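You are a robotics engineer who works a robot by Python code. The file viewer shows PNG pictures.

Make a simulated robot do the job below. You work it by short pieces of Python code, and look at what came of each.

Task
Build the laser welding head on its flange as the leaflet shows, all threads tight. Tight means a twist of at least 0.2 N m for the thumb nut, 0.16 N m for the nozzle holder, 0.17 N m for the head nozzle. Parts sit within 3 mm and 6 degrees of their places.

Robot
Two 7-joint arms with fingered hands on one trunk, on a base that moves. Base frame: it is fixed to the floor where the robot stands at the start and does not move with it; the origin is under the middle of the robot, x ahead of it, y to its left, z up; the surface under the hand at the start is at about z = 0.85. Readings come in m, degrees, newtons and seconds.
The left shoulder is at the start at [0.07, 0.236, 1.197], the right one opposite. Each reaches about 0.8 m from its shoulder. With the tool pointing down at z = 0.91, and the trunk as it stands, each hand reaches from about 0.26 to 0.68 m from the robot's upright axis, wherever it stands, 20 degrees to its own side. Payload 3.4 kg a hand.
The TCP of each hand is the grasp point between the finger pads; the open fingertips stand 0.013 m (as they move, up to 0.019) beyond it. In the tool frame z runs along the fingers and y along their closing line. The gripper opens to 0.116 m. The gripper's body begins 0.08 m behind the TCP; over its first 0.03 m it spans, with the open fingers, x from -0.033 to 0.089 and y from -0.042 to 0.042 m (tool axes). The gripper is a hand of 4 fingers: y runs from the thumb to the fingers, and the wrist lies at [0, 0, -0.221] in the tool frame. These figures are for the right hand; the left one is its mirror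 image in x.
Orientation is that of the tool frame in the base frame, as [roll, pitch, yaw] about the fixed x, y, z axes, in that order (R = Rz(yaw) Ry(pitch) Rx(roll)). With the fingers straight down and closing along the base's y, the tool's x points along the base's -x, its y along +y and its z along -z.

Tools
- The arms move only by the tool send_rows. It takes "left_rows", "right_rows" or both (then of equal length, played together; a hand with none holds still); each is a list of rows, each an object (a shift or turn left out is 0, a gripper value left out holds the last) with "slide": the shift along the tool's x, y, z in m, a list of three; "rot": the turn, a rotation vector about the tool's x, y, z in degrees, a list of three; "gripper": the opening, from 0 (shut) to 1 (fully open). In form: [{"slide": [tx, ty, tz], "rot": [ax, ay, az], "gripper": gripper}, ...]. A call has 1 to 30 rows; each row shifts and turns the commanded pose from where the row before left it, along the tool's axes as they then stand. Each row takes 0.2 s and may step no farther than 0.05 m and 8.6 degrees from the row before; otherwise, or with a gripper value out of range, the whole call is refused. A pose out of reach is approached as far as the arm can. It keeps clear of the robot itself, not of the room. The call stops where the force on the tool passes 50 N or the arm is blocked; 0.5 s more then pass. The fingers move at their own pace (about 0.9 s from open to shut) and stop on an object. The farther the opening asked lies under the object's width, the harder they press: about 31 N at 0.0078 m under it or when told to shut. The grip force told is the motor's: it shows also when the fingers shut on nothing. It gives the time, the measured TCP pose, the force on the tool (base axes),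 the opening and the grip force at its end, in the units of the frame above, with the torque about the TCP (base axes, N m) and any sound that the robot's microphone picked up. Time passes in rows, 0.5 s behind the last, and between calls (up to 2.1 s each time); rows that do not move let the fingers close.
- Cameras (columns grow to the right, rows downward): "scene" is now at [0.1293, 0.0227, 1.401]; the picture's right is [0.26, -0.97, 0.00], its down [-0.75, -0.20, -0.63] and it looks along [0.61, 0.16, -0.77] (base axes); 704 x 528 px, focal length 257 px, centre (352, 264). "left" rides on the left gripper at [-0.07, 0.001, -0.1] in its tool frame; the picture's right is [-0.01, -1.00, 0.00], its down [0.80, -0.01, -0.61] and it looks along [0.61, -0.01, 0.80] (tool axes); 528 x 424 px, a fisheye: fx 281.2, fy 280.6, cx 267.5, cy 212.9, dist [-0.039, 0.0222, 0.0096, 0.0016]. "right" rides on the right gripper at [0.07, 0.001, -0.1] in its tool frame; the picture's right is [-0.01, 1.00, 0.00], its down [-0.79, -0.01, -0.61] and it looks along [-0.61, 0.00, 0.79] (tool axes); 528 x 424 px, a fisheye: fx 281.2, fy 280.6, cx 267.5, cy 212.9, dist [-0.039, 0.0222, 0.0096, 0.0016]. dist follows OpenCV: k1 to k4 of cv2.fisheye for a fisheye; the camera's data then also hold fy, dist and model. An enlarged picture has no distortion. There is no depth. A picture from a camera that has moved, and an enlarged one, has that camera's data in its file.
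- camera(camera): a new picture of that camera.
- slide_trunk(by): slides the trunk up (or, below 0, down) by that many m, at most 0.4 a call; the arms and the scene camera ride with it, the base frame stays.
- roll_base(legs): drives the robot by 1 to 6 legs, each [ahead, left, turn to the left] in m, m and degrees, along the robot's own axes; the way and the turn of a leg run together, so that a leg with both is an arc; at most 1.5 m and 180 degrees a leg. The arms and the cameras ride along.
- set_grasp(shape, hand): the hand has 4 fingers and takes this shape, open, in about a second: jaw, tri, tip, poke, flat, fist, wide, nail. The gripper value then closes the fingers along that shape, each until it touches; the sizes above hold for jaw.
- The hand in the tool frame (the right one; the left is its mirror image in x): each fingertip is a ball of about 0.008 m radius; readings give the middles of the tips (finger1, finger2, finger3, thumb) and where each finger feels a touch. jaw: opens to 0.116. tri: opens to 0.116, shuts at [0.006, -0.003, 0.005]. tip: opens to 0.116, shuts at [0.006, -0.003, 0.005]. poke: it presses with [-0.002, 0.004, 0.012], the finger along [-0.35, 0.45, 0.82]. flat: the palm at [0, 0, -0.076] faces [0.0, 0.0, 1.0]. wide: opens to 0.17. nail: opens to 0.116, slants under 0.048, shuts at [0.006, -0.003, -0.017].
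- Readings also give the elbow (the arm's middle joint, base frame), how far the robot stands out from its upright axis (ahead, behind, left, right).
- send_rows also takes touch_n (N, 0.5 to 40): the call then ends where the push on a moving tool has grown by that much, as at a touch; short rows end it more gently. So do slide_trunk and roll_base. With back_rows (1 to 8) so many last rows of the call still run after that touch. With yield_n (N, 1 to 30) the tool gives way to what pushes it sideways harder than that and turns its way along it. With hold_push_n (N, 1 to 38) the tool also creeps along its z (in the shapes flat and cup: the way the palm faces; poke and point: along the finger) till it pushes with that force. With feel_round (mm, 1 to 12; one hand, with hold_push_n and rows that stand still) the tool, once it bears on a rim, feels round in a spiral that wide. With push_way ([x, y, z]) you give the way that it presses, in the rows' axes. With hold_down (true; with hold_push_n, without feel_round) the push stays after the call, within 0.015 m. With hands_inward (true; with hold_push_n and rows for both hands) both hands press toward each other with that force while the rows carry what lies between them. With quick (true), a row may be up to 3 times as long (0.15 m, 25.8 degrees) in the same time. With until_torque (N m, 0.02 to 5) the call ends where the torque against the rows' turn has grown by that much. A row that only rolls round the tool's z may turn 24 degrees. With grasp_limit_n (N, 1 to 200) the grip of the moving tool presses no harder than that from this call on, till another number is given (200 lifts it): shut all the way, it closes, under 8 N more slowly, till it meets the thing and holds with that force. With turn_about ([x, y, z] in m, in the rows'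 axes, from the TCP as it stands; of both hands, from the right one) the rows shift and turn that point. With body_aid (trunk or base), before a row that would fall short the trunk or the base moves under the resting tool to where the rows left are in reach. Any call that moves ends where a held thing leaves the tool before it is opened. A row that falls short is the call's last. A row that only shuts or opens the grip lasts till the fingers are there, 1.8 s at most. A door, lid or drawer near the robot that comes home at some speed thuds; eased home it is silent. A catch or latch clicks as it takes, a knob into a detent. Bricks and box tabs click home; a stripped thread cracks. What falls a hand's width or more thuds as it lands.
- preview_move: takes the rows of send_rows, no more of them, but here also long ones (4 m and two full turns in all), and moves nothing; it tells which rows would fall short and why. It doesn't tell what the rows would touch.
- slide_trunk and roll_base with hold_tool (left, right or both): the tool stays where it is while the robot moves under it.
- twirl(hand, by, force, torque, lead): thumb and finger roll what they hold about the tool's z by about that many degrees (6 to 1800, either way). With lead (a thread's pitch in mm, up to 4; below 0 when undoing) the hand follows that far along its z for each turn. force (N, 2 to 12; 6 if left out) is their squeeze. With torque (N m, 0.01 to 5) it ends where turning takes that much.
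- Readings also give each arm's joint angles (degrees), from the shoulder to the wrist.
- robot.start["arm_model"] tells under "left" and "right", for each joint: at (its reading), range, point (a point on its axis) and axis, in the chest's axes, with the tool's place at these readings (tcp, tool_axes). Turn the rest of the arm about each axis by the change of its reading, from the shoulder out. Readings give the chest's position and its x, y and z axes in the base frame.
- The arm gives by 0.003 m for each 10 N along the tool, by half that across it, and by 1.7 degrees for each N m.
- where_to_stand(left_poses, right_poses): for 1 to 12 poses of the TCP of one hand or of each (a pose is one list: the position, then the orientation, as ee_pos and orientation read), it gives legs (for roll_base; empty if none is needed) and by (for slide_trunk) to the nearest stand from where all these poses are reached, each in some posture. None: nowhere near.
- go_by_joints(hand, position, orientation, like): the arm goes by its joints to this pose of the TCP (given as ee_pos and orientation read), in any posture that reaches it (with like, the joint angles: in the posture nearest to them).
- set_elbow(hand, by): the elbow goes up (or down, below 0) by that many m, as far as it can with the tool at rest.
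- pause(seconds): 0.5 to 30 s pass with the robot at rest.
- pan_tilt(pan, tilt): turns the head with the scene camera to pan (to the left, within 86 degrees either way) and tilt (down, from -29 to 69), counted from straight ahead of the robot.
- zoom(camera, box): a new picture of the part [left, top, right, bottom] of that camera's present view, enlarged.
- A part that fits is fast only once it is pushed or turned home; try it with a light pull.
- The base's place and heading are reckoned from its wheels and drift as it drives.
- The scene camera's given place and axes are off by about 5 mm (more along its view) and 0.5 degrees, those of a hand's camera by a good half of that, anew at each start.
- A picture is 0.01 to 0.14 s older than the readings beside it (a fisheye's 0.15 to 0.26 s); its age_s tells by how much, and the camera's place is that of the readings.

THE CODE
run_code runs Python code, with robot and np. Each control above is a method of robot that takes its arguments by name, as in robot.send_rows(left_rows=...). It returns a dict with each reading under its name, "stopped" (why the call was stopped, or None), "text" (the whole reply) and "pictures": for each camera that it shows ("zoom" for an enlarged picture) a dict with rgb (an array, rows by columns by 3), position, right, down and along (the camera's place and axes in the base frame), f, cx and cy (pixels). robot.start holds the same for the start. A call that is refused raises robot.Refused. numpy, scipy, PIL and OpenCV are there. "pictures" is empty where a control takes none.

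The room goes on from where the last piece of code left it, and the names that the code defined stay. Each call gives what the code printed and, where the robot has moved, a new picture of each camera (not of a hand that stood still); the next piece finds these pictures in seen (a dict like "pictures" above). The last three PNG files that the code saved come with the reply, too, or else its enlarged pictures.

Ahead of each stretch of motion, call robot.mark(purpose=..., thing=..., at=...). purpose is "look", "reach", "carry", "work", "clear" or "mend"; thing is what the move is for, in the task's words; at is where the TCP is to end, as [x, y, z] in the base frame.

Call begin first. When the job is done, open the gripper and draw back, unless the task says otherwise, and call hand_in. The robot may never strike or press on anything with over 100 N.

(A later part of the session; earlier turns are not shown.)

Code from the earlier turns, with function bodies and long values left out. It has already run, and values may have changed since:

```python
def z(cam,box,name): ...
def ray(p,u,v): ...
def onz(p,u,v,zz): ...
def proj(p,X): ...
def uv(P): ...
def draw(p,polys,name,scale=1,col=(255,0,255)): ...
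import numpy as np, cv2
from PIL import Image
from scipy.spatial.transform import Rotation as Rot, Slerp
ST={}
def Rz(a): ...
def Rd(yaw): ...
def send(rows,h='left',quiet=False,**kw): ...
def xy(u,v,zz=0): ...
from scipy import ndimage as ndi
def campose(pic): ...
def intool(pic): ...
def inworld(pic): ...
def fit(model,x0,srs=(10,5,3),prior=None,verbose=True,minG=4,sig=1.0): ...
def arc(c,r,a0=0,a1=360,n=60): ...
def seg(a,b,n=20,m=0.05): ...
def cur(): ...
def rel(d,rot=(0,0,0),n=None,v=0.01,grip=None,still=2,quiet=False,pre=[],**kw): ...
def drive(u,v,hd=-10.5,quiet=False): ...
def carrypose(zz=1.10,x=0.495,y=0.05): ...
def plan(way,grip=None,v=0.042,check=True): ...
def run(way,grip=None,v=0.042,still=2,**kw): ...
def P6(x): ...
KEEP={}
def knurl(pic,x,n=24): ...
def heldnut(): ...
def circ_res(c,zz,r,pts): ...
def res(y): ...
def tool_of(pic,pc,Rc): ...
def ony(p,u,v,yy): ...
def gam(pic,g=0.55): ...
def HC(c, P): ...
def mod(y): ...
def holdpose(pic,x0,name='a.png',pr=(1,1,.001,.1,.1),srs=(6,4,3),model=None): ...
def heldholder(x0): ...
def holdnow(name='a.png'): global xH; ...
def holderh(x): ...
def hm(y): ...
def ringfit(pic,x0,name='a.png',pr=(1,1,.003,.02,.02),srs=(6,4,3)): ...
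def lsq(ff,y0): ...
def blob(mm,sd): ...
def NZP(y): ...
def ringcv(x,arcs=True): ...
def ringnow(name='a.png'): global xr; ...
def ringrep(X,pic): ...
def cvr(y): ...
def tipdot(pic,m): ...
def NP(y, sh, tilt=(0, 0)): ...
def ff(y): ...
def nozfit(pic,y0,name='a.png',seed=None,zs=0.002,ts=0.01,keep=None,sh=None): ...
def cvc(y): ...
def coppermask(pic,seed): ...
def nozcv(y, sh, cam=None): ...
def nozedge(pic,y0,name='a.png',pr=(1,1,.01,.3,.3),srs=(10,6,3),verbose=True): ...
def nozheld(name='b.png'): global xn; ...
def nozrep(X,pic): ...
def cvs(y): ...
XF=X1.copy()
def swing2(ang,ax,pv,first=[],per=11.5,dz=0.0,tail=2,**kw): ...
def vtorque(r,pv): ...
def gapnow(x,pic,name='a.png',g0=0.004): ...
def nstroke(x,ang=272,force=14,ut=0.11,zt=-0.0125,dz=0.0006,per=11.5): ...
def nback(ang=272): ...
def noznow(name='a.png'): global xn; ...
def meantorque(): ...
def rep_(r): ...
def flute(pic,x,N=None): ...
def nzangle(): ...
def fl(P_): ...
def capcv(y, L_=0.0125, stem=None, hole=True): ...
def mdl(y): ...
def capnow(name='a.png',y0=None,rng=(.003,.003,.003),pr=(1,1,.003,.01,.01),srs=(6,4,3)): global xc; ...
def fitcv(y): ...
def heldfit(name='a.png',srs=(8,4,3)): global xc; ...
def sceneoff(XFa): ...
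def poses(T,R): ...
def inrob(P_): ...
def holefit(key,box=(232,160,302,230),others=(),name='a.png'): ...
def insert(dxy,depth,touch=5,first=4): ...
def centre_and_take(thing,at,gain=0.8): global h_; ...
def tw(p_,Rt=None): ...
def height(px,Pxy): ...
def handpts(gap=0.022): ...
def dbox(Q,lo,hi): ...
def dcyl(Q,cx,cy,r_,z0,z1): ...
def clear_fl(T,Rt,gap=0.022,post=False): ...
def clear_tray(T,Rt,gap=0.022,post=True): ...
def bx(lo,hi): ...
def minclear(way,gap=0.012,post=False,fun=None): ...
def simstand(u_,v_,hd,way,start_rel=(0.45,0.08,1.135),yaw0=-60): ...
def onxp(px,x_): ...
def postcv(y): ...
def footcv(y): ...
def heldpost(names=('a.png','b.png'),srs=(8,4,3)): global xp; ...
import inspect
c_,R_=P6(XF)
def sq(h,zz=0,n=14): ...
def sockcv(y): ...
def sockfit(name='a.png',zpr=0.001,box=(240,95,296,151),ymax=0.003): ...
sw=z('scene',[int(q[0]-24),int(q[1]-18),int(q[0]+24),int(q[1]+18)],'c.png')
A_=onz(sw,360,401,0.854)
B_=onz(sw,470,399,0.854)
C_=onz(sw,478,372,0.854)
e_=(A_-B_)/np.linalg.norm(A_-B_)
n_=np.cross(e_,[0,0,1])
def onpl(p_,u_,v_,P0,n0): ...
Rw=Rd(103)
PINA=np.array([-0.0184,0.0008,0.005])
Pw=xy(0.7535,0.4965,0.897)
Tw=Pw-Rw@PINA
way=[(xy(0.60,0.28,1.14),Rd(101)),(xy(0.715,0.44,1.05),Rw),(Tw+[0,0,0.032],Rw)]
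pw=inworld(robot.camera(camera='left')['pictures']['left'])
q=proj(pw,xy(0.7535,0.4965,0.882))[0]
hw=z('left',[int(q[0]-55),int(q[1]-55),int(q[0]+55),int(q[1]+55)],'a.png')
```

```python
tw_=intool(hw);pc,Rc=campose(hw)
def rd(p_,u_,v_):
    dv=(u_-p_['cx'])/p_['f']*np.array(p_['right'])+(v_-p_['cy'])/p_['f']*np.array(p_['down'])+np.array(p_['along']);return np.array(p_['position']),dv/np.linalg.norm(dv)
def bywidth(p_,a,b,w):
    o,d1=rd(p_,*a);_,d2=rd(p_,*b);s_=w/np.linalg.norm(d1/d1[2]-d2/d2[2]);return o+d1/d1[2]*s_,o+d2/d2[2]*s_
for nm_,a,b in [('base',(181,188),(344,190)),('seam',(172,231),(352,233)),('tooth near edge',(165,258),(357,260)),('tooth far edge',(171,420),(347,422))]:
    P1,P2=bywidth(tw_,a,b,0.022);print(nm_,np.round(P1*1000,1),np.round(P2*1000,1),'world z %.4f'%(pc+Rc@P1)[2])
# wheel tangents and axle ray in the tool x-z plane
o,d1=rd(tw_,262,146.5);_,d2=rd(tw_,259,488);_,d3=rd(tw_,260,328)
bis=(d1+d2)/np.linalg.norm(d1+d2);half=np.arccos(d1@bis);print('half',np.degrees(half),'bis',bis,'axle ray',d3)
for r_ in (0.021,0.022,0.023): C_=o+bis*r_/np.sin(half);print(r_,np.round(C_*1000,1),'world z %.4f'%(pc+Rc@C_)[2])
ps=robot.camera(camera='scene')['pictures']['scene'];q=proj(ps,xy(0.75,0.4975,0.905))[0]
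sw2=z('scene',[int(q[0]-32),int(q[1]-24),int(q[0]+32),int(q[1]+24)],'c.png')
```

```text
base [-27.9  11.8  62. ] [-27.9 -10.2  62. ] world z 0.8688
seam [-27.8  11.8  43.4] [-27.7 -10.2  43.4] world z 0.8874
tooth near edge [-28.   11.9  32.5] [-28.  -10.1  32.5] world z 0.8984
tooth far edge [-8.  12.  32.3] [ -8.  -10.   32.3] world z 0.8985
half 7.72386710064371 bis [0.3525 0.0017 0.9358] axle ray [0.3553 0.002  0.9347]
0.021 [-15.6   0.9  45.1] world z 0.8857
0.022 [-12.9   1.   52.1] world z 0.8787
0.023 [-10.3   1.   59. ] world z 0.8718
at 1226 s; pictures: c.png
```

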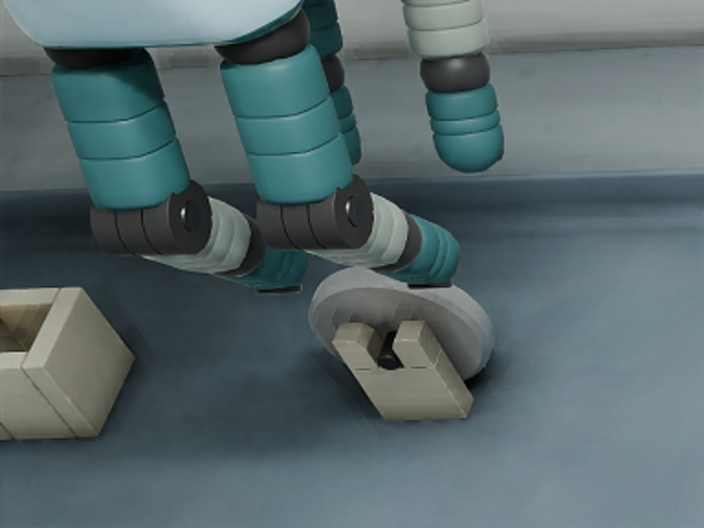

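```python
WC=pc+Rc@np.array([-0.0132,0.001,0.0515]);print(uv(WC))
r=rel([0.0050,0.0002,0.0275],n=5,quiet=False,touch_n=4)
def wheeltool(name='a.png',box=(215,95,320,200)):
    h=z('left',list(box),name);return h,intool(h)
hw2,tw2=wheeltool();pc2,Rc2=campose(hw2);print('wheel centre in tool (kin)',np.round(Rc2.T@(WC-pc2)*1000,1))
def wheelcv(C,rv=(0,0,0),r=0.022,h=0.0038):
    Rr=Rot.from_rotvec(rv).as_matrix();a=np.radians(np.linspace(0,360,73));out=[]
    for rr,yy in [(r,h-0.0013),(r,-h+0.0013),(r-0.0013,h),(r-0.0013,-h)]:
        out.append(np.c_[rr*np.cos(a),np.full_like(a,yy),rr*np.sin(a)]@Rr.T+C)
    out.append(np.array([[0,-.012,0],[0,.012,0]])@Rr.T+C);return out
draw(tw2,wheelcv(Rc2.T@(WC-pc2)),'b.png')
ps=robot.camera(camera='scene')['pictures']['scene'];q=proj(ps,xy(0.75,0.4975,0.895))[0]
sw2=z('scene',[int(q[0]-32),int(q[1]-24),int(q[0]+32),int(q[1]+24)],'c.png')
```

```text
[0.7526 0.4912 0.8793]
t 1228.0 stop None | p [0.6044 0.6517 0.9046] yaw 103.00 z [-0.0013 -0.0021 -1.    ] F [0.7, 0.1, 0.4] T [0.0, -0.02, 0.02] gap 0.0242 gf 0.1
   q [83.4, 77.8, -104.8, 69.9, -83.8, 69.5, 15.2] elb [0.318, 0.6318, 1.2315] base [0.0691, 0.1742, -11.1] chest z 1.2473
   > left_mean force: [-0.38, -0.36, -0.58]
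   > right_mean force: [0.09, 0.29, -0.01]
   > left joints allow a turn about the tool's z of: [180.0, -150.0]
wheel centre in tool (kin) [-19.7  -0.8  24.4]
at 1228 s; pictures: scene, left, a.png, b.png, c.png
```

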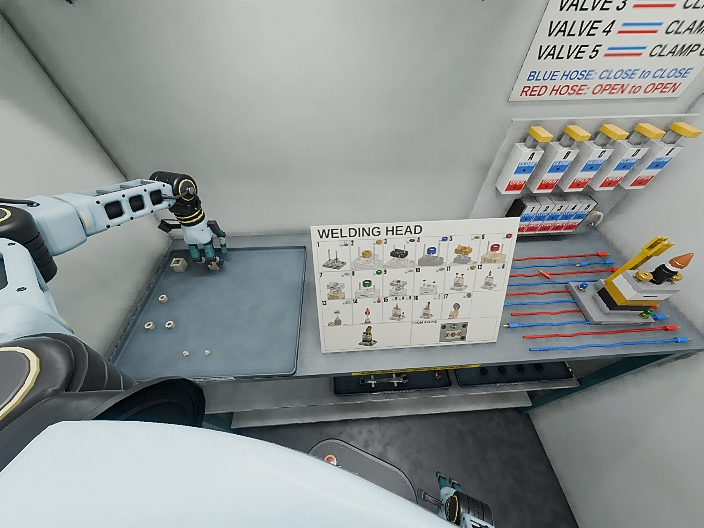

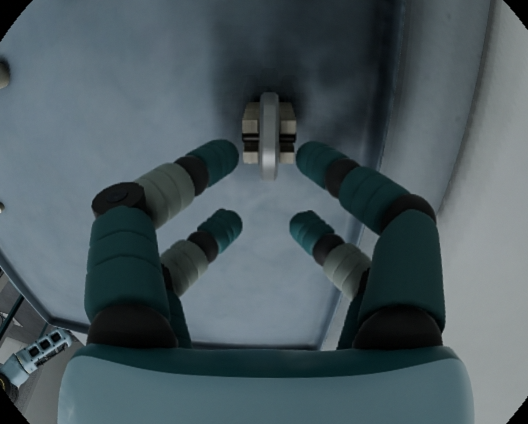

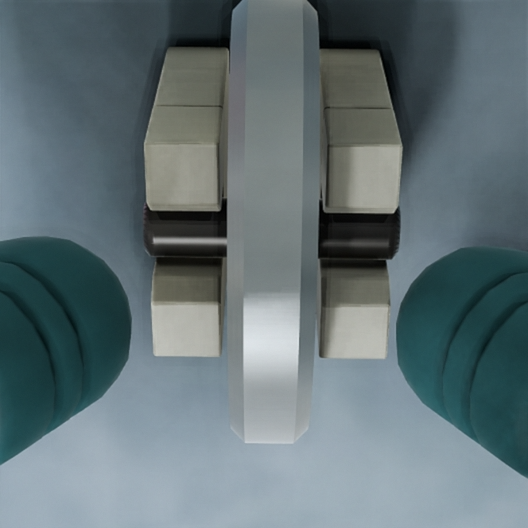

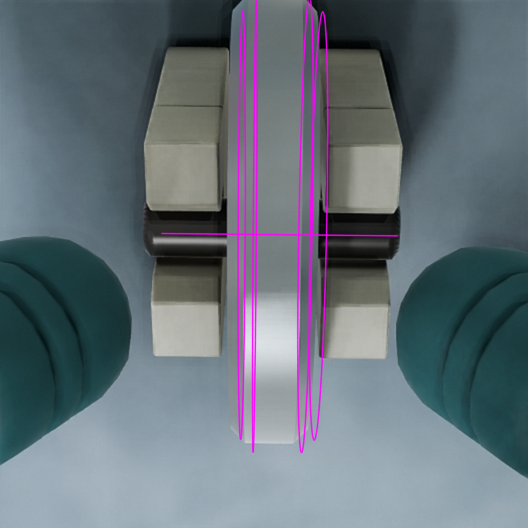

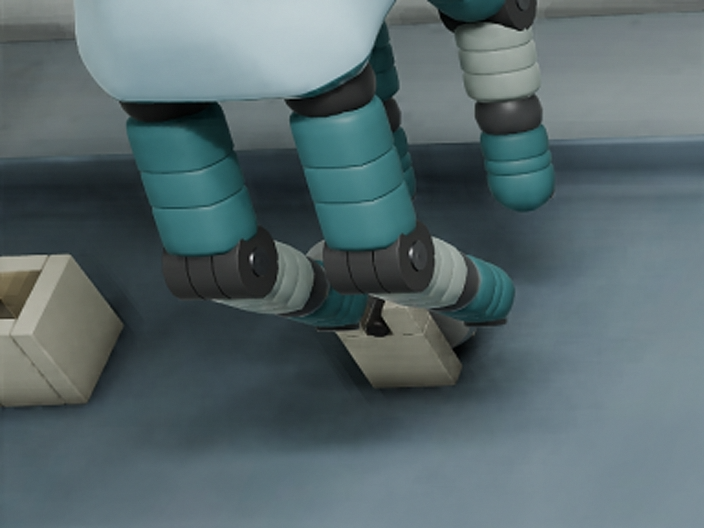

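```python
for nm_,a,b in [('base',(168,46.5),(379,49.5)),('seam',(153,105),(392,108.5)),('tooth near edge',(144,143),(402.5,146)),('tooth far edge',(153,356),(387,359))]:
    P1,P2=bywidth(tw2,a,b,0.024);print(nm_,np.round(P1*1000,1),np.round(P2*1000,1),'world z %.4f'%(pc2+Rc2@P1)[2])
hw3=z('left',[210,85,330,205],'a.png');tw3=intool(hw3)
g=hw3['rgb'].astype(float).mean(2)
print([ (i,int(g[i,262])) for i in range(26,48,2)]);print([ (i,int(g[i,258])) for i in range(420,442,2)])
print(ST['left_fingertips'])
```

```text
base [-30.4  11.9  52.4] [-30.3 -12.1  52.4] world z 0.8514
seam [-30.5  12.   30.8] [-30.4 -12.   30.8] world z 0.8729
tooth near edge [-30.7  12.   18.8] [-30.7 -12.   18.8] world z 0.8850
tooth far edge [-9.2 12.  18. ] [ -9.1 -12.   18. ] world z 0.8857
[(26, 35), (28, 35), (30, 35), (32, 35), (34, 30), (36, 30), (38, 17), (40, 19), (42, 18), (44, 18), (46, 36)]
[(420, 149), (422, 150), (424, 151), (426, 153), (428, 157), (430, 156), (432, 159), (434, 166), (436, 143), (438, 145), (440, 146)]
[[-0.0186, 0.0197, 0.0038], [0.0192, 0.0197, 0.0055], [0.0188, -0.0192, 0.0037], [-0.0181, -0.0195, 0.0048]]
at 1228 s; pictures: a.png
```

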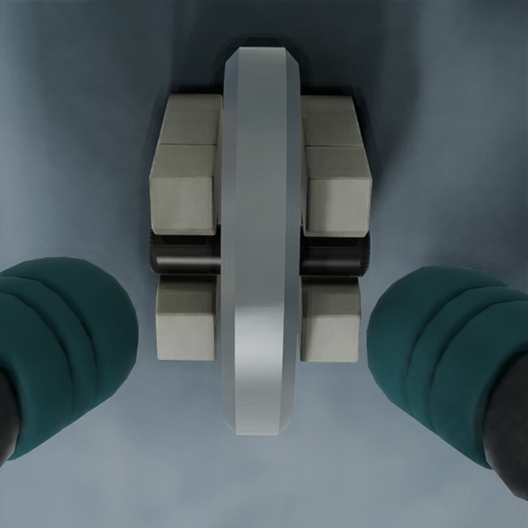

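```python
def wheelC(t,top,bot,r_=0.022):
    o,d1=rd(t,*top);_,d2=rd(t,*bot);bis=(d1+d2)/np.linalg.norm(d1+d2);half=np.arccos(d1@bis);return o+bis*r_/np.sin(half)
C2=wheelC(tw3,(262,46.5),(258,435.5));print(np.round(C2*1000,2),(pc2+Rc2@C2),WC)
C1=wheelC(tw_,(262,146.5),(259,488));print(np.round(C1*1000,2),pc+Rc@C1)
# triangulate centre and tooth corners from the two views
def tri(pa,ua,pb,ub):
    o1,d1=rd(pa,*ua);o2,d2=rd(pb,*ub);s_=np.linalg.lstsq(np.c_[d1,-d2],o2-o1,rcond=None)[0];return (o1+d1*s_[0]+o2+d2*s_[1])/2
print(pc,pc2,Rot.from_matrix(Rc.T@Rc2).as_rotvec()*57.3)
```

```text
[-19.61  -0.12  26.2 ] [0.5992 0.6691 0.8776] [0.5998 0.6693 0.8793]
[-12.93   0.96  52.08] [0.5999 0.669  0.8787]
[0.6037 0.6566 0.9308] [0.6034 0.6499 0.9037] [-0.0159 -0.0822 -0.0415]
at 1228 s; pictures: none, as the robot has not moved
```

```python
r=rel([-0.001,-0.0005,0.0028],n=2,quiet=True,still=2)
hw3=z('left',[210,85,330,205],'a.png');tw3=intool(hw3)
def wheelends(t,col=None):
    g=ndi.gaussian_filter(t['rgb'].astype(float).mean(2),1.0);return g
print(cur()[0],cur()[0][2]-pc2[2]);print(np.round(cur()[1].T@(pc2+Rc2@np.array([-0.0197,-0.0001,0.0255])-cur()[0])*1000,1))
```

```text
[0.6043 0.6527 0.903 ] -0.0007083172147979155
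[-17.2   1.4  24.8]
at 1229 s; pictures: scene, left, a.png
```

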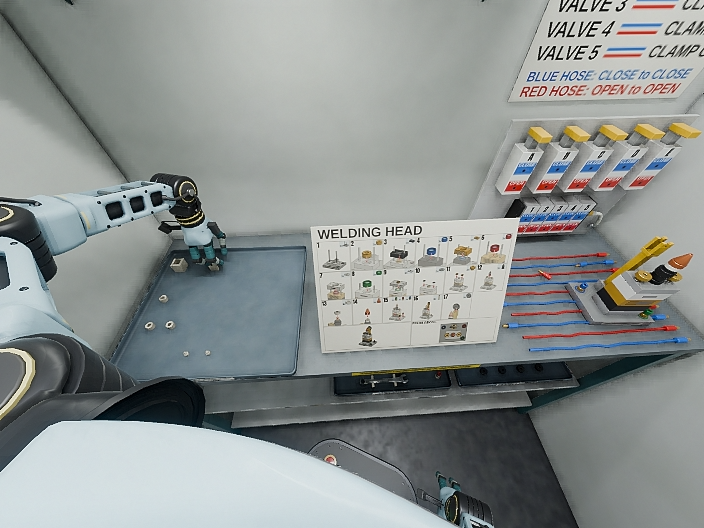

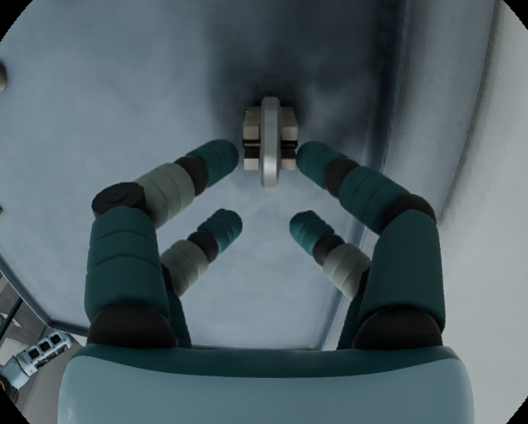

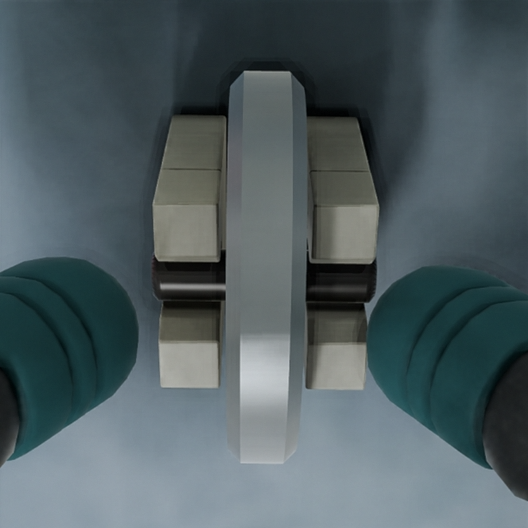

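```python
print(np.round(wheelC(tw3,(267,71),(263,463.5))*1000,2))
for nm_,a,b in [('base',(171,115),(358,117.5)),('tooth near edge',(153,204),(379.5,206)),('tooth far edge',(160.5,387),(364.5,390))]:
    P1,P2=bywidth(tw3,a,b,0.024);print(nm_,np.round(P1*1000,1),np.round(P2*1000,1))
print(ST['left_ee_pos'],ST['left_fingertips'])
im=cv2.resize(hw3['rgb'],None,fx=2,fy=2,interpolation=cv2.INTER_CUBIC);Image.fromarray(im).save('b.png')
```

```text
[-17.95  -0.72  22.53]
base [-29.4  11.4  46.4] [-29.3 -12.6  46.4]
tooth near edge [-29.   11.3  14.9] [-29.1 -12.7  14.9]
tooth far edge [-7.4 11.4 14.6] [ -7.3 -12.6  14.6]
[0.6034, 0.6526, 0.9021] [[-0.0186, 0.0197, 0.0038], [0.0192, 0.0197, 0.0055], [0.0188, -0.0192, 0.0037], [-0.0181, -0.0195, 0.0048]]
at 1229 s; pictures: b.png
```

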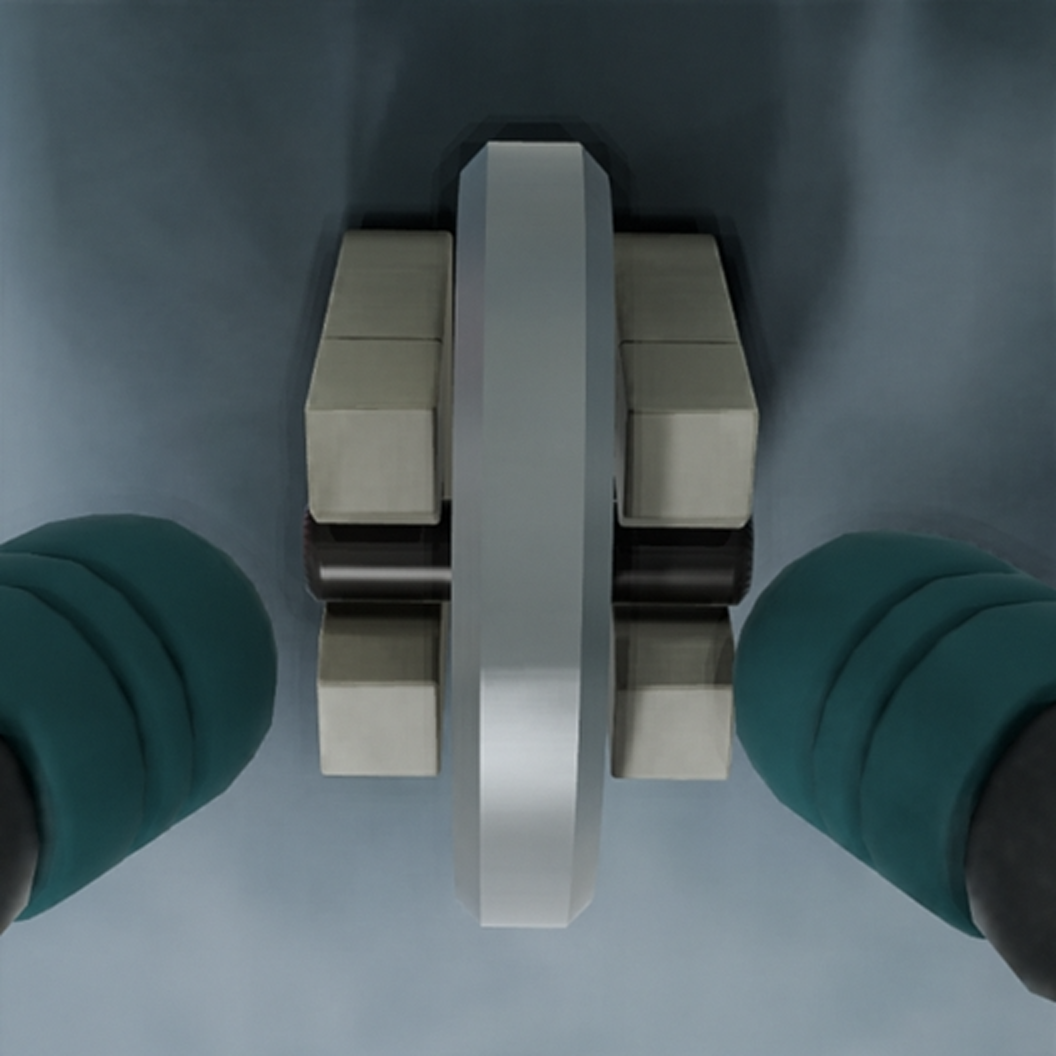

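```python
r=send([{'slide':[0,-0.001,0]},{'gripper':0.0},{},{}],grasp_limit_n=10)
hw3=z('left',[210,85,330,205],'a.png');tw3=intool(hw3);print(ST['left_fingertips'])
```

```text
t 1231.3 stop None | p [0.6054 0.6527 0.9019] yaw 103.00 z [-0.0013 -0.0021 -1.    ] F [-0.2, -0.1, -0.2] T [0.02, 0.02, -0.01] gap 0.0014 gf 10.1
   q [85.3, 77.2, -108.1, 69.0, -82.5, 68.3, 14.6] elb [0.3161, 0.6307, 1.2346] base [0.0691, 0.1742, -11.1] chest z 1.2488
   > left_mean force: [0.03, 0.16, 0.08]
   > left_touch: [[-0.0192, 0.0049, 0.0041], -, -, [-0.0183, -0.0032, 0.0039]]
   > right_mean force: [0.18, 0.11, 0.39]
   > left joints allow a turn about the tool's z of: [180.0, -150.0]
[[-0.0198, 0.0107, 0.0038], [0.0184, 0.0041, 0.0034], [0.0194, -0.006, 0.0043], [-0.0182, -0.008, 0.0037]]
at 1231 s; pictures: scene, left, a.png
```

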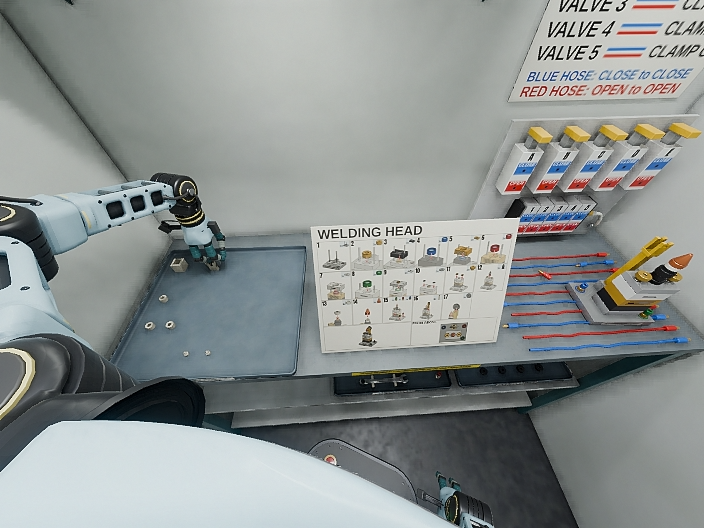

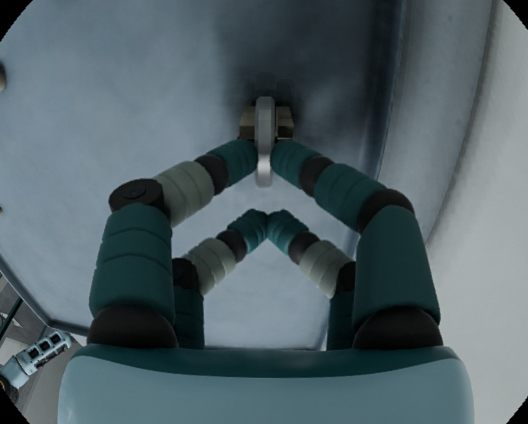

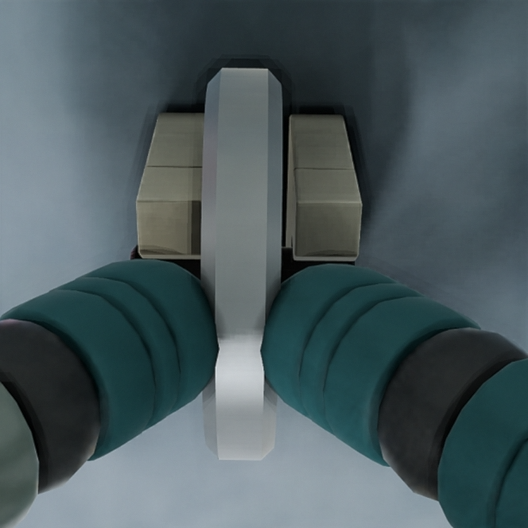

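```python
print(np.round(wheelC(tw3,(245,68),(240,460))*1000,2))
robot.mark(purpose='carry',thing='wheel',at=(c_+R_@[0,-0.052,0.178]).tolist())
r=send([{'slide':[0,0,-0.002]},{'slide':[0,0,-0.004]},{'slide':[0,0,-0.006]},{'slide':[0,0,-0.008]},{'slide':[0,0,-0.008]},{'slide':[0,0,-0.007]},{},{}],touch_n=6)
hw3=z('left',[210,85,330,205],'a.png');tw3=intool(hw3);print(ST['left_fingertips'])
ps=robot.camera(camera='scene')['pictures']['scene'];q=proj(ps,xy(0.75,0.4975,0.91))[0]
sw2=z('scene',[int(q[0]-32),int(q[1]-24),int(q[0]+32),int(q[1]+24)],'c.png')
```

```text
[-18.12   1.93  22.98]
t 1233.4 stop None | p [0.6055 0.6545 0.937 ] yaw 103.00 z [-0.0013 -0.0021 -1.    ] F [-0.4, -0.2, -1.5] T [-0.01, -0.01, 0.03] gap 0.0014 gf 10.0
   q [89.0, 79.6, -105.6, 71.5, -84.8, 74.1, 15.3] elb [0.3109, 0.6341, 1.2427] base [0.0691, 0.1742, -11.1] chest z 1.2488
   > left_mean force: [0.11, -0.16, -0.56]
   > left_touch: [[-0.0188, 0.0049, 0.0037], -, -, [-0.0187, -0.0029, 0.005]]
   > right_mean force: [0.09, 0.09, 0.51]
   > left joints allow a turn about the tool's z of: [180.0, -150.0]
[[-0.0198, 0.0107, 0.0038], [0.0184, 0.0041, 0.0034], [0.0194, -0.006, 0.0043], [-0.0182, -0.008, 0.0037]]
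at 1233 s; pictures: scene, left, a.png, c.png
```

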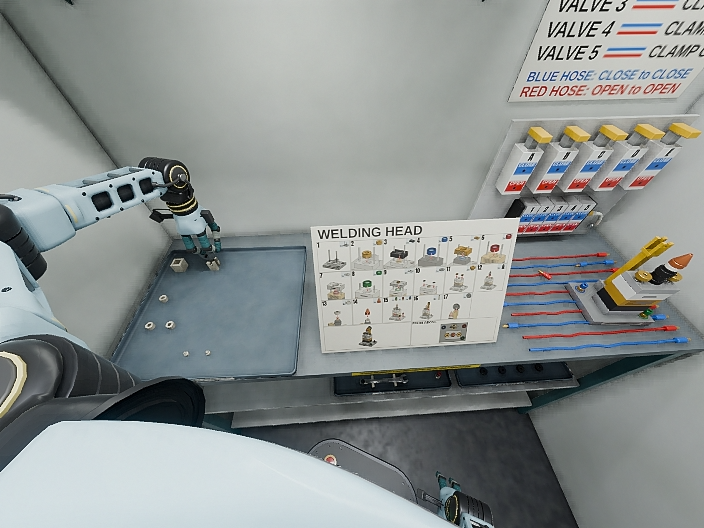

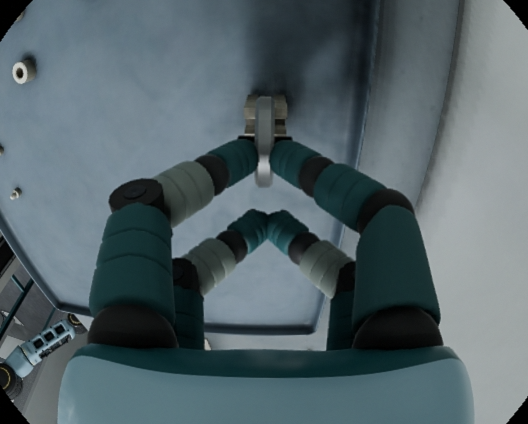

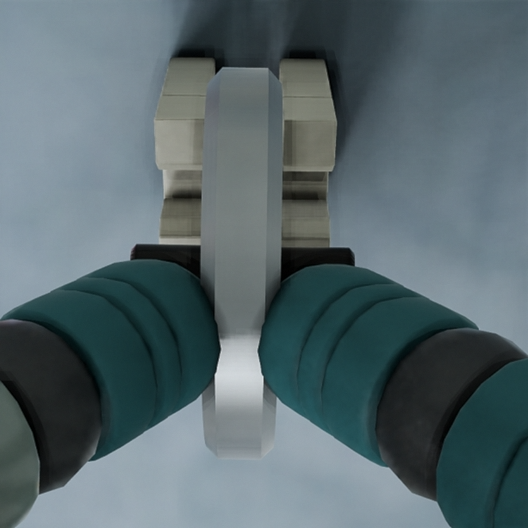

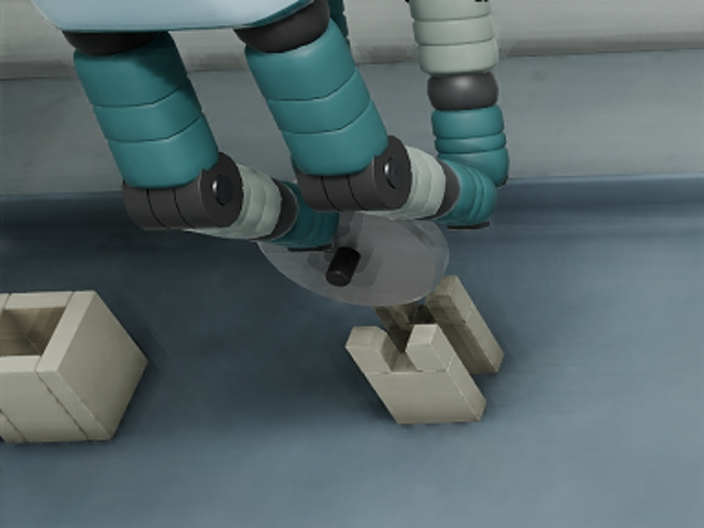

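```python
def heldwheel(name='a.png'):
    h=z('left',[210,85,330,205],name);t=intool(h);return h,t
g0=hw3['rgb'].astype(float).mean(2)
pc,Rc=cur()
way=[(xy(0.72,0.445,1.05),Rd(102)),(xy(0.60,0.29,1.15),Rd(101)),(carrypose(1.15,0.45,0.08),Rd(100))]
r=run(way,v=0.035)
hw4,tw4=heldwheel()
```

```text
q end [110.  30. -92.  97. -72.  96.  89.] q2max 89 q1min 90 q4max 119 q5min -90 q6max 107 q7 16..89 elbow vmax 0.562 err 0.0000 leaf 0.029
   20 every row is in reach
t 1238.8 stop None | p [0.5246 0.1648 1.1508] yaw 100.20 z [-0.0017 -0.0003 -1.    ] F [0.2, 0.4, -1.6] T [-0.06, 0.0, 0.04] gap 0.0014 gf 10.1
   q [109.5, 29.8, -91.4, 96.8, -72.0, 96.1, 89.2] elb [0.4369, 0.4547, 1.3304] base [0.0691, 0.1742, -11.1] chest z 1.248
   > left_mean force: [-0.09, 0.22, -0.72]
   > left_touch: [[-0.0186, 0.0049, 0.0037], -, -, [-0.018, -0.0025, 0.0047]]
   > right_mean force: [0.06, 0.0, 0.08]
   > left joints allow a turn about the tool's z of: [260.0, -110.0]
   cam-pose [0.5251 0.1644 1.1507] yaw 100.18 z [-0.0048 -0.0004 -1.    ]
at 1239 s; pictures: scene, left, a.png
```

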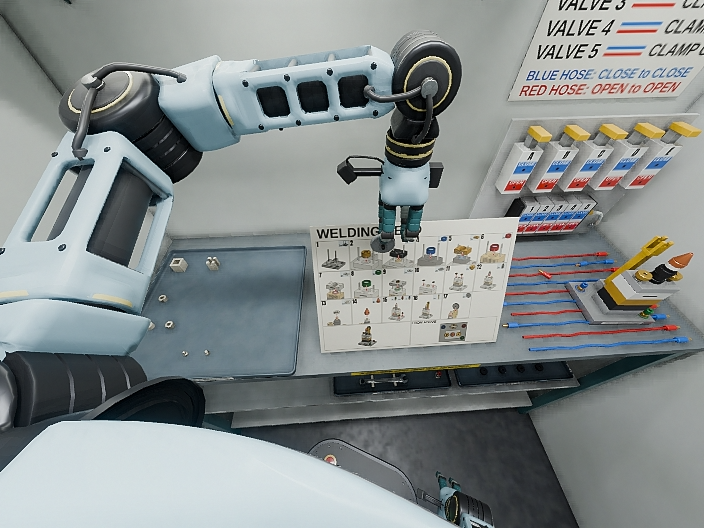

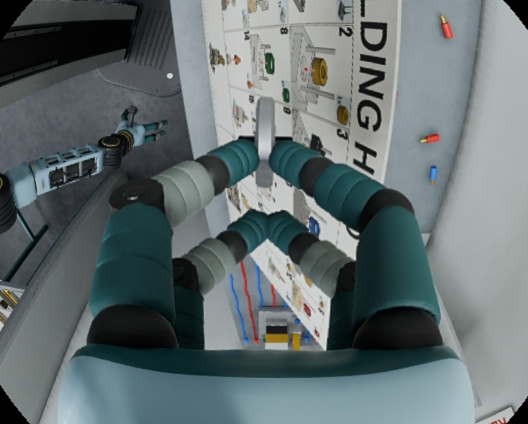

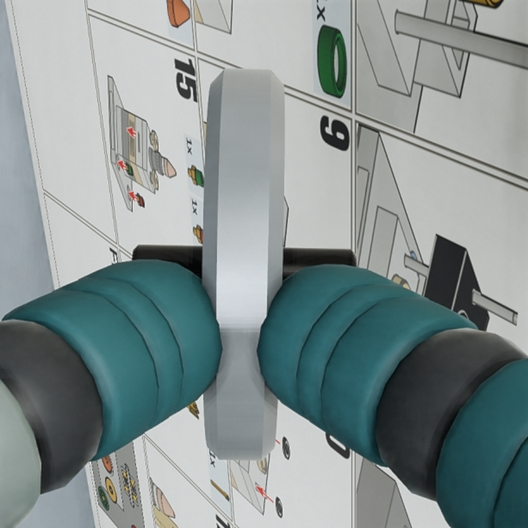

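```python
tip=wheelC(tw4,(247,69),(241,460));print(np.round(tip*1000,2))
R=Rd(100);AX=np.array([0,-0.052,0.160])
o=simstand(0.106,-0.36,-11.1,[(tw(AX+[0,0,0.06]),R),(tw(AX),R)],start_rel=(0.45,0.08,1.15),yaw0=100)
print(clear_fl(tw(AX),R,0.003,False),clear_fl(tw(AX),R,0.02,False))
robot.mark(purpose='carry',thing='wheel',at=tw(AX).tolist())
r=drive(0.106,-0.36)
d=sceneoff(XF)-P6(XF)[1]@[0.0037,-0.0048,0];print(d)
hw4,tw4=heldwheel();print(ST['left_touch'])
```

```text
[-17.96   1.76  23.24]
  q end [100.   6. -97.  65. -78.  89.  79.] q2max 29 q1min 100 q4max 95 q5min -78 q6max 96 q7 78..89 elbow vmax -0.191 err 0.0000 leaf 0.219
{'stack': '75(nail)', 'nuts': '61(nail)', 'nozzle': '15(middle)', 'plate': '187(nail)', 'redfit': '166(nail)', 'hoses': '194(nail)', 'wall': '94(wrist)', 'panel': '125(prox)'} {'stack': '73(nail)', 'nuts': '57(nail)', 'nozzle': '11(middle)', 'plate': '187(nail)', 'redfit': '166(nail)', 'hoses': '194(nail)', 'wall': '94(wrist)', 'panel': '121(prox)'}
base [ 0.1102 -0.3499] -10.8 stop None t 1242.0 []
G score 0.93 off (flange, mm) [ 5.8 -7.2  0. ]
B score 0.96 off (flange, mm) [ 6.4 -6.8  0. ]
[0.0017 0.0027 0.    ]
[[-0.0187, 0.0048, 0.0041], None, None, [-0.018, -0.0035, 0.0046]]
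at 1242 s; pictures: scene, right, left, c.png, a.png
```

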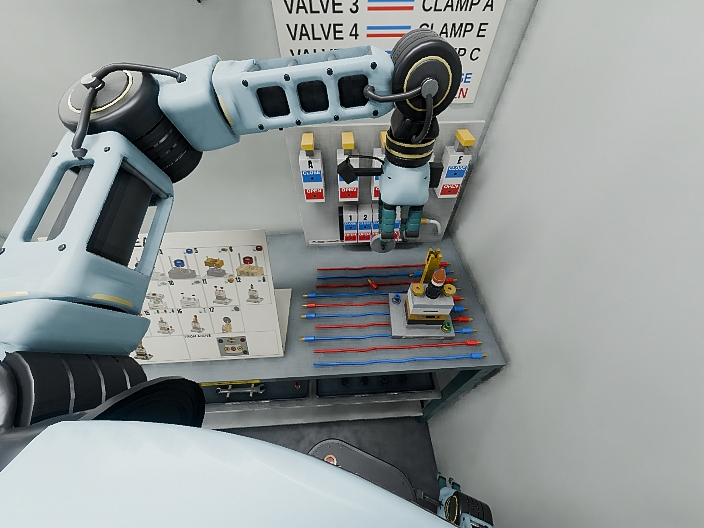

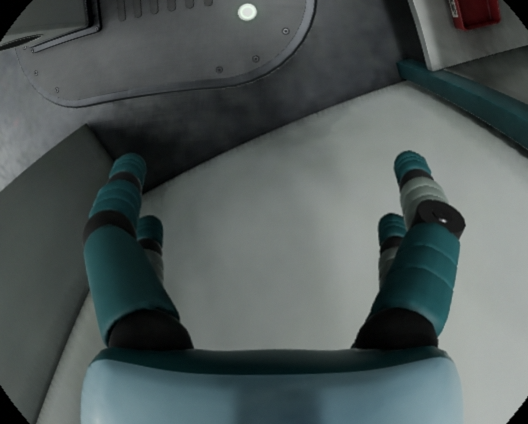

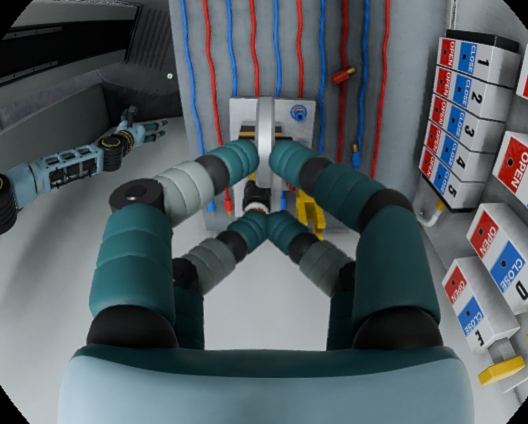

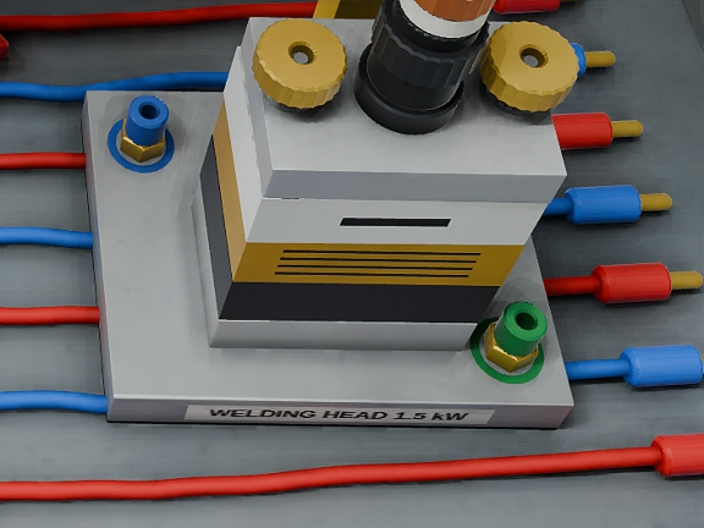

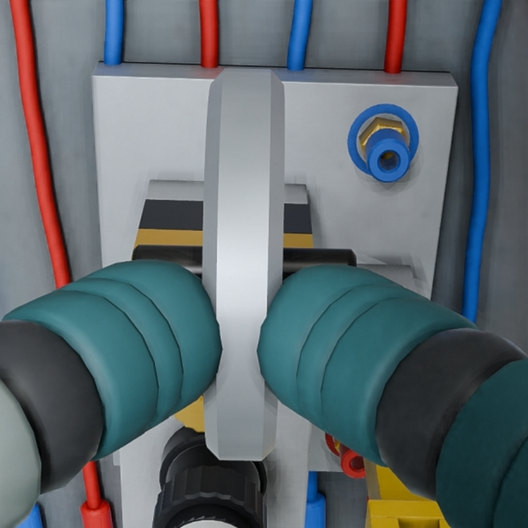

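```python
XF[:2]+=d[:2];c_,R_=P6(XF);d=np.zeros(3)
ps=robot.camera(camera='scene')['pictures']['scene'];q=proj(ps,c_+R_@[0,-0.04,0.15])[0]
sf=z('scene',[int(q[0]-28),int(q[1]-21),int(q[0]+28),int(q[1]+21)],'c.png');KEEP['fork_s']=sf
def forkcv(zt=0.167,hy=0.011,hx=0.011):
    L=[]
    for sy in (-1,1):
        for sx in (-1,1):
            L.append(np.array([[sx*hx,sy*hy,zt],[sx*0.00325,sy*hy,zt],[sx*0.00325,sy*0.0045,zt],[sx*hx,sy*0.0045,zt],[sx*hx,sy*hy,zt]]))
    return L
off=np.array([0.0037,-0.0048,0])
draw(sf,[(P_+[0,-0.052,0]+off)@R_.T+c_ for P_ in forkcv()]+[arc(c_+R_@(np.array([0,0,0.181])+off),0.002)],'b.png')
pw=inworld(robot.camera(camera='left')['pictures']['left']);q=proj(pw,c_+R_@[0,-0.052,0.155])[0];print(q)
hf=inworld(z('left',[int(q[0]-35),int(q[1]-35),int(q[0]+35),int(q[1]+35)],'a.png'))
draw(hf,[(P_+[0,-0.052,0])@R_.T+c_ for P_ in forkcv()],'a.png')
```

```text
[310.4754 224.8041]
at 1242 s; pictures: c.png, b.png, a.png
```

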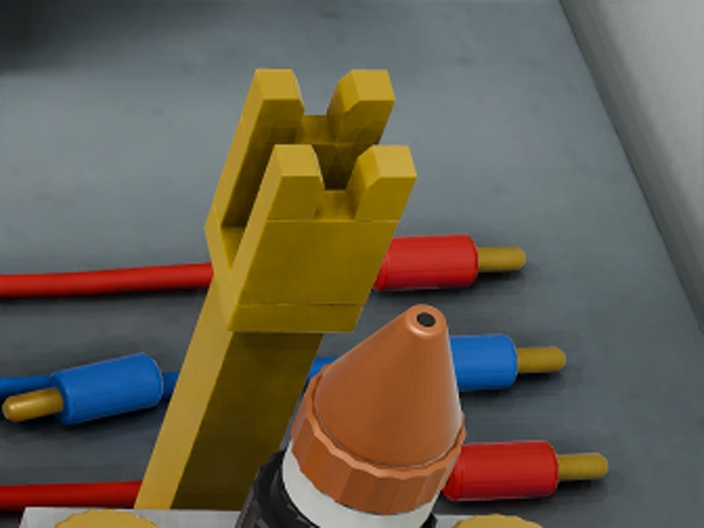

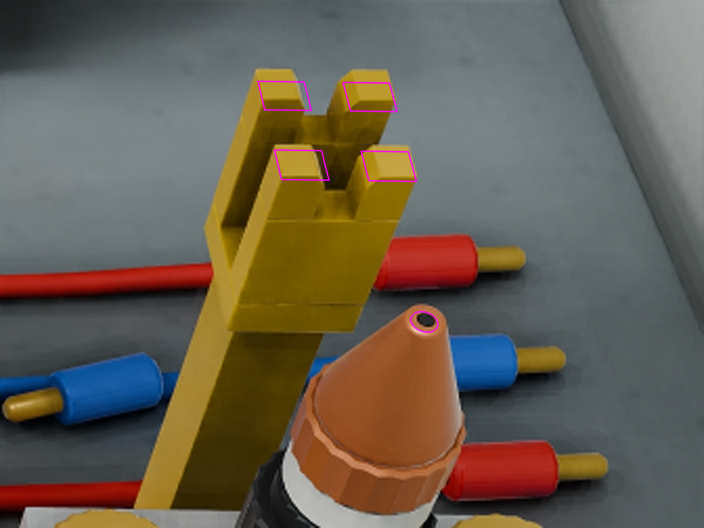

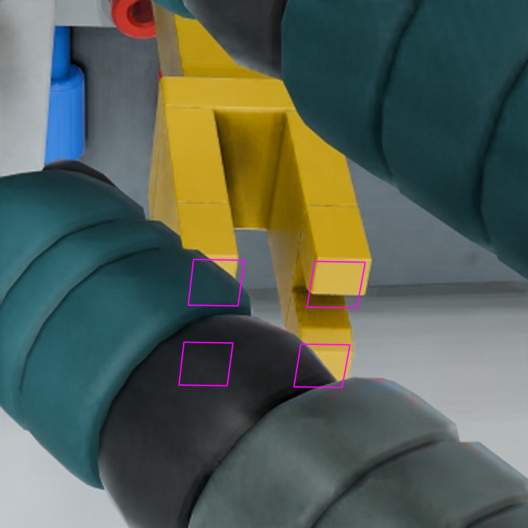

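```python
R=Rd(99.8)
way=[(tw([0.025,-0.048,0.215]),R),(tw([0,-0.052,0.198]),R)]
print(minclear(way,gap=0.004))
r=run(way,v=0.03)
hw4,tw4=heldwheel();pc,Rc=cur();print(fl(pc+Rc@tip))
ps=robot.camera(camera='scene')['pictures']['scene'];q=proj(ps,c_+R_@[0,-0.045,0.18])[0]
sf=z('scene',[int(q[0]-32),int(q[1]-24),int(q[0]+32),int(q[1]+24)],'c.png')
```

```text
{'stack': '112(nail)', 'nuts': '96(nail)', 'nozzle': '40(nail)', 'plate': '225(nail)', 'redfit': '204(nail)', 'hoses': '232(nail)', 'wall': '97(wrist)', 'panel': '122(prox)'}
  q end [103.   2. -95.  59. -76.  94.  77.] q2max 29 q1min 103 q4max 96 q5min -76 q6max 96 q7 77..89 elbow vmax -0.176 err 0.0000 leaf 0.207
   7 every row is in reach
t 1244.0 stop None | p [ 0.7122 -0.4278  1.1119] yaw 99.60 z [-0.0014 -0.002  -1.    ] F [-0.2, -0.2, -0.9] T [-0.03, 0.03, 0.02] gap 0.0014 gf 10.4
   q [103.3, 2.7, -94.3, 59.8, -76.7, 93.5, 77.3] elb [0.5723, -0.1588, 1.3107] base [0.197, -0.3095, -10.8] chest z 1.2489
   > left_mean force: [0.19, -0.42, -1.23]
   > left_touch: [[-0.0186, 0.0053, 0.0037], -, -, [-0.0177, -0.0034, 0.0039]]
   > right_mean force: [-0.41, 0.27, -0.15]
   > left joints allow a turn about the tool's z of: [250.0, -100.0]
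   cam-pose [ 0.7123 -0.4284  1.1118] yaw 99.65 z [-0.0009  0.0011 -1.    ]
[ -1.9 -49.8 199.4]
at 1244 s; pictures: scene, left, a.png, c.png
```

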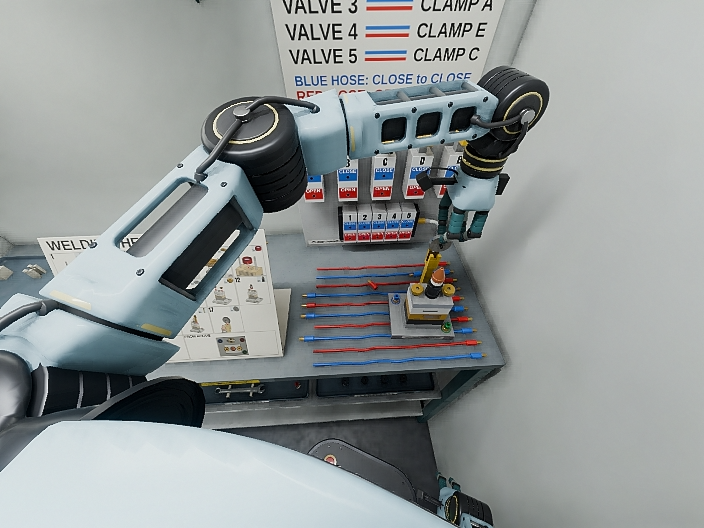

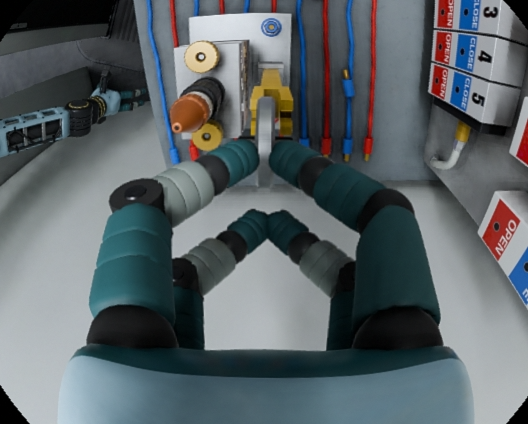

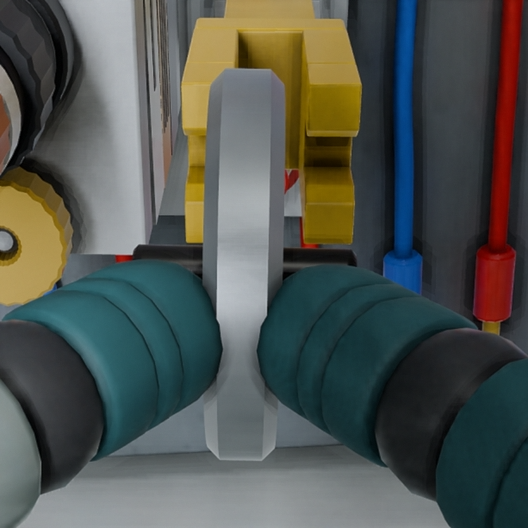

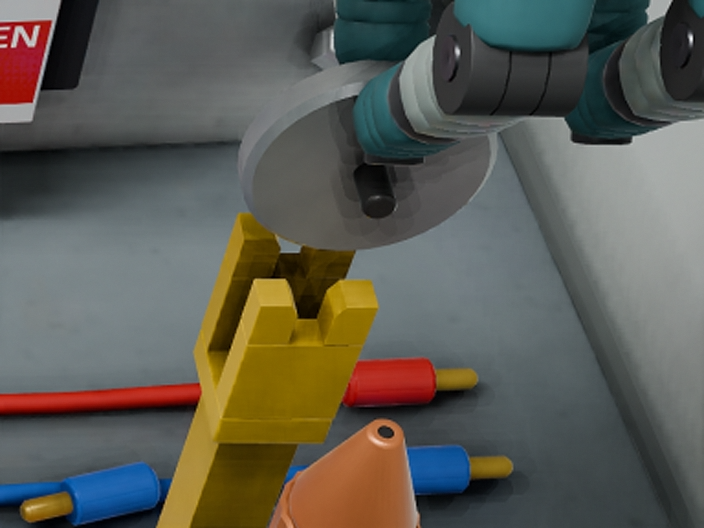

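```python
def forkpose(t,near,far,w=0.024):
    A1,A2=bywidth(t,*near,w);B1,B2=bywidth(t,*far,w)
    print('near',np.round(A1*1000,1),np.round(A2*1000,1),'far',np.round(B1*1000,1),np.round(B2*1000,1))
    m_=(A1+A2+B1+B2)/4;dx=(B1+B2-A1-A2)/2;print('fork top centre in tool',np.round(m_*1000,2),'yaw in tool %.2f'%np.degrees(np.arctan2(dx[1],dx[0])));return m_
hf=z('left',[240,75,305,145],'b.png');tf=intool(hf)
FK=forkpose(tw4,((182,82),(361,84.5)),((185,242),(354,244)))
print('kin',np.round(Rc.T@(c_+R_@[0,-0.052,0.167]-pc)*1000,1),'wheel',np.round(tip*1000,1))
```

```text
near [-31.   10.4  55.6] [-31.  -13.6  55.6] far [-10.7  10.4  51.1] [-10.6 -13.6  51.1]
fork top centre in tool [-20.82  -1.6   53.38] yaw in tool -0.17
kin [-19.9  -0.4  55.6] wheel [-18.    1.8  23.2]
at 1244 s; pictures: b.png
```

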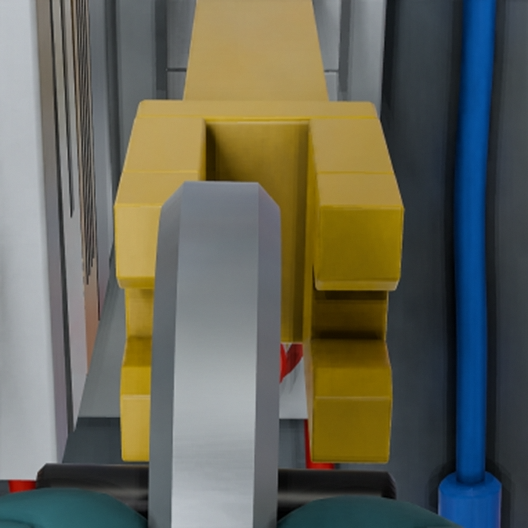

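```python
def forkfit(t,y0,name='b.png'):
    def cv_(y):
        Rr=Rz(np.degrees(y[3]));hx,hy=0.011,0.012
        L=[seg([-hx,-hy,0],[-hx,-0.0055,0],10),seg([-hx,hy,0],[-hx,0.0065,0],10),seg([hx,-hy,0],[hx,-0.0055,0],10),seg([hx,hy,0],[hx,0.008,0],8),
           seg([-hx,-hy,0],[-0.005,-hy,0],10),seg([-hx,hy,0],[-0.005,hy,0],10),seg([hx,-hy,0],[0.005,-hy,0],10),seg([hx,hy,0],[0.005,hy,0],10),
           seg([-hx,-hy,0.001],[-hx,-hy,0.038],24),seg([-hx,hy,0.001],[-hx,hy,0.038],24)]
        return [np.array(P_)@Rr.T+y[:3] for P_ in L]
    y=fit(lambda y:[(t,P_) for P_ in cv_(y)],np.array([*y0,0.]),srs=(8,4,3),minG=1,prior=[1,1,.004,1.0]);draw(t,cv_(y),name)
    print('fork top in tool',np.round(y[:3]*1000,2),'yaw %.2f'%np.degrees(y[3]));return y
FK=forkpose(tf,((115,204),(403,208)),((122,460),(389,463)))
yf=forkfit(tf,FK)
```

```text
near [-31.1  10.5  55.1] [-31.  -13.5  55.1] far [-9.7 10.4 53.5] [ -9.7 -13.6  53.5]
fork top centre in tool [-20.36  -1.59  54.31] yaw in tool -0.20
fit [-0.0203 -0.0016  0.0544 -0.0003] n 127 of 126 inl 0.76 med 0.51 px
fork top in tool [-20.26  -1.58  54.38] yaw -0.02
at 1244 s; pictures: b.png
```

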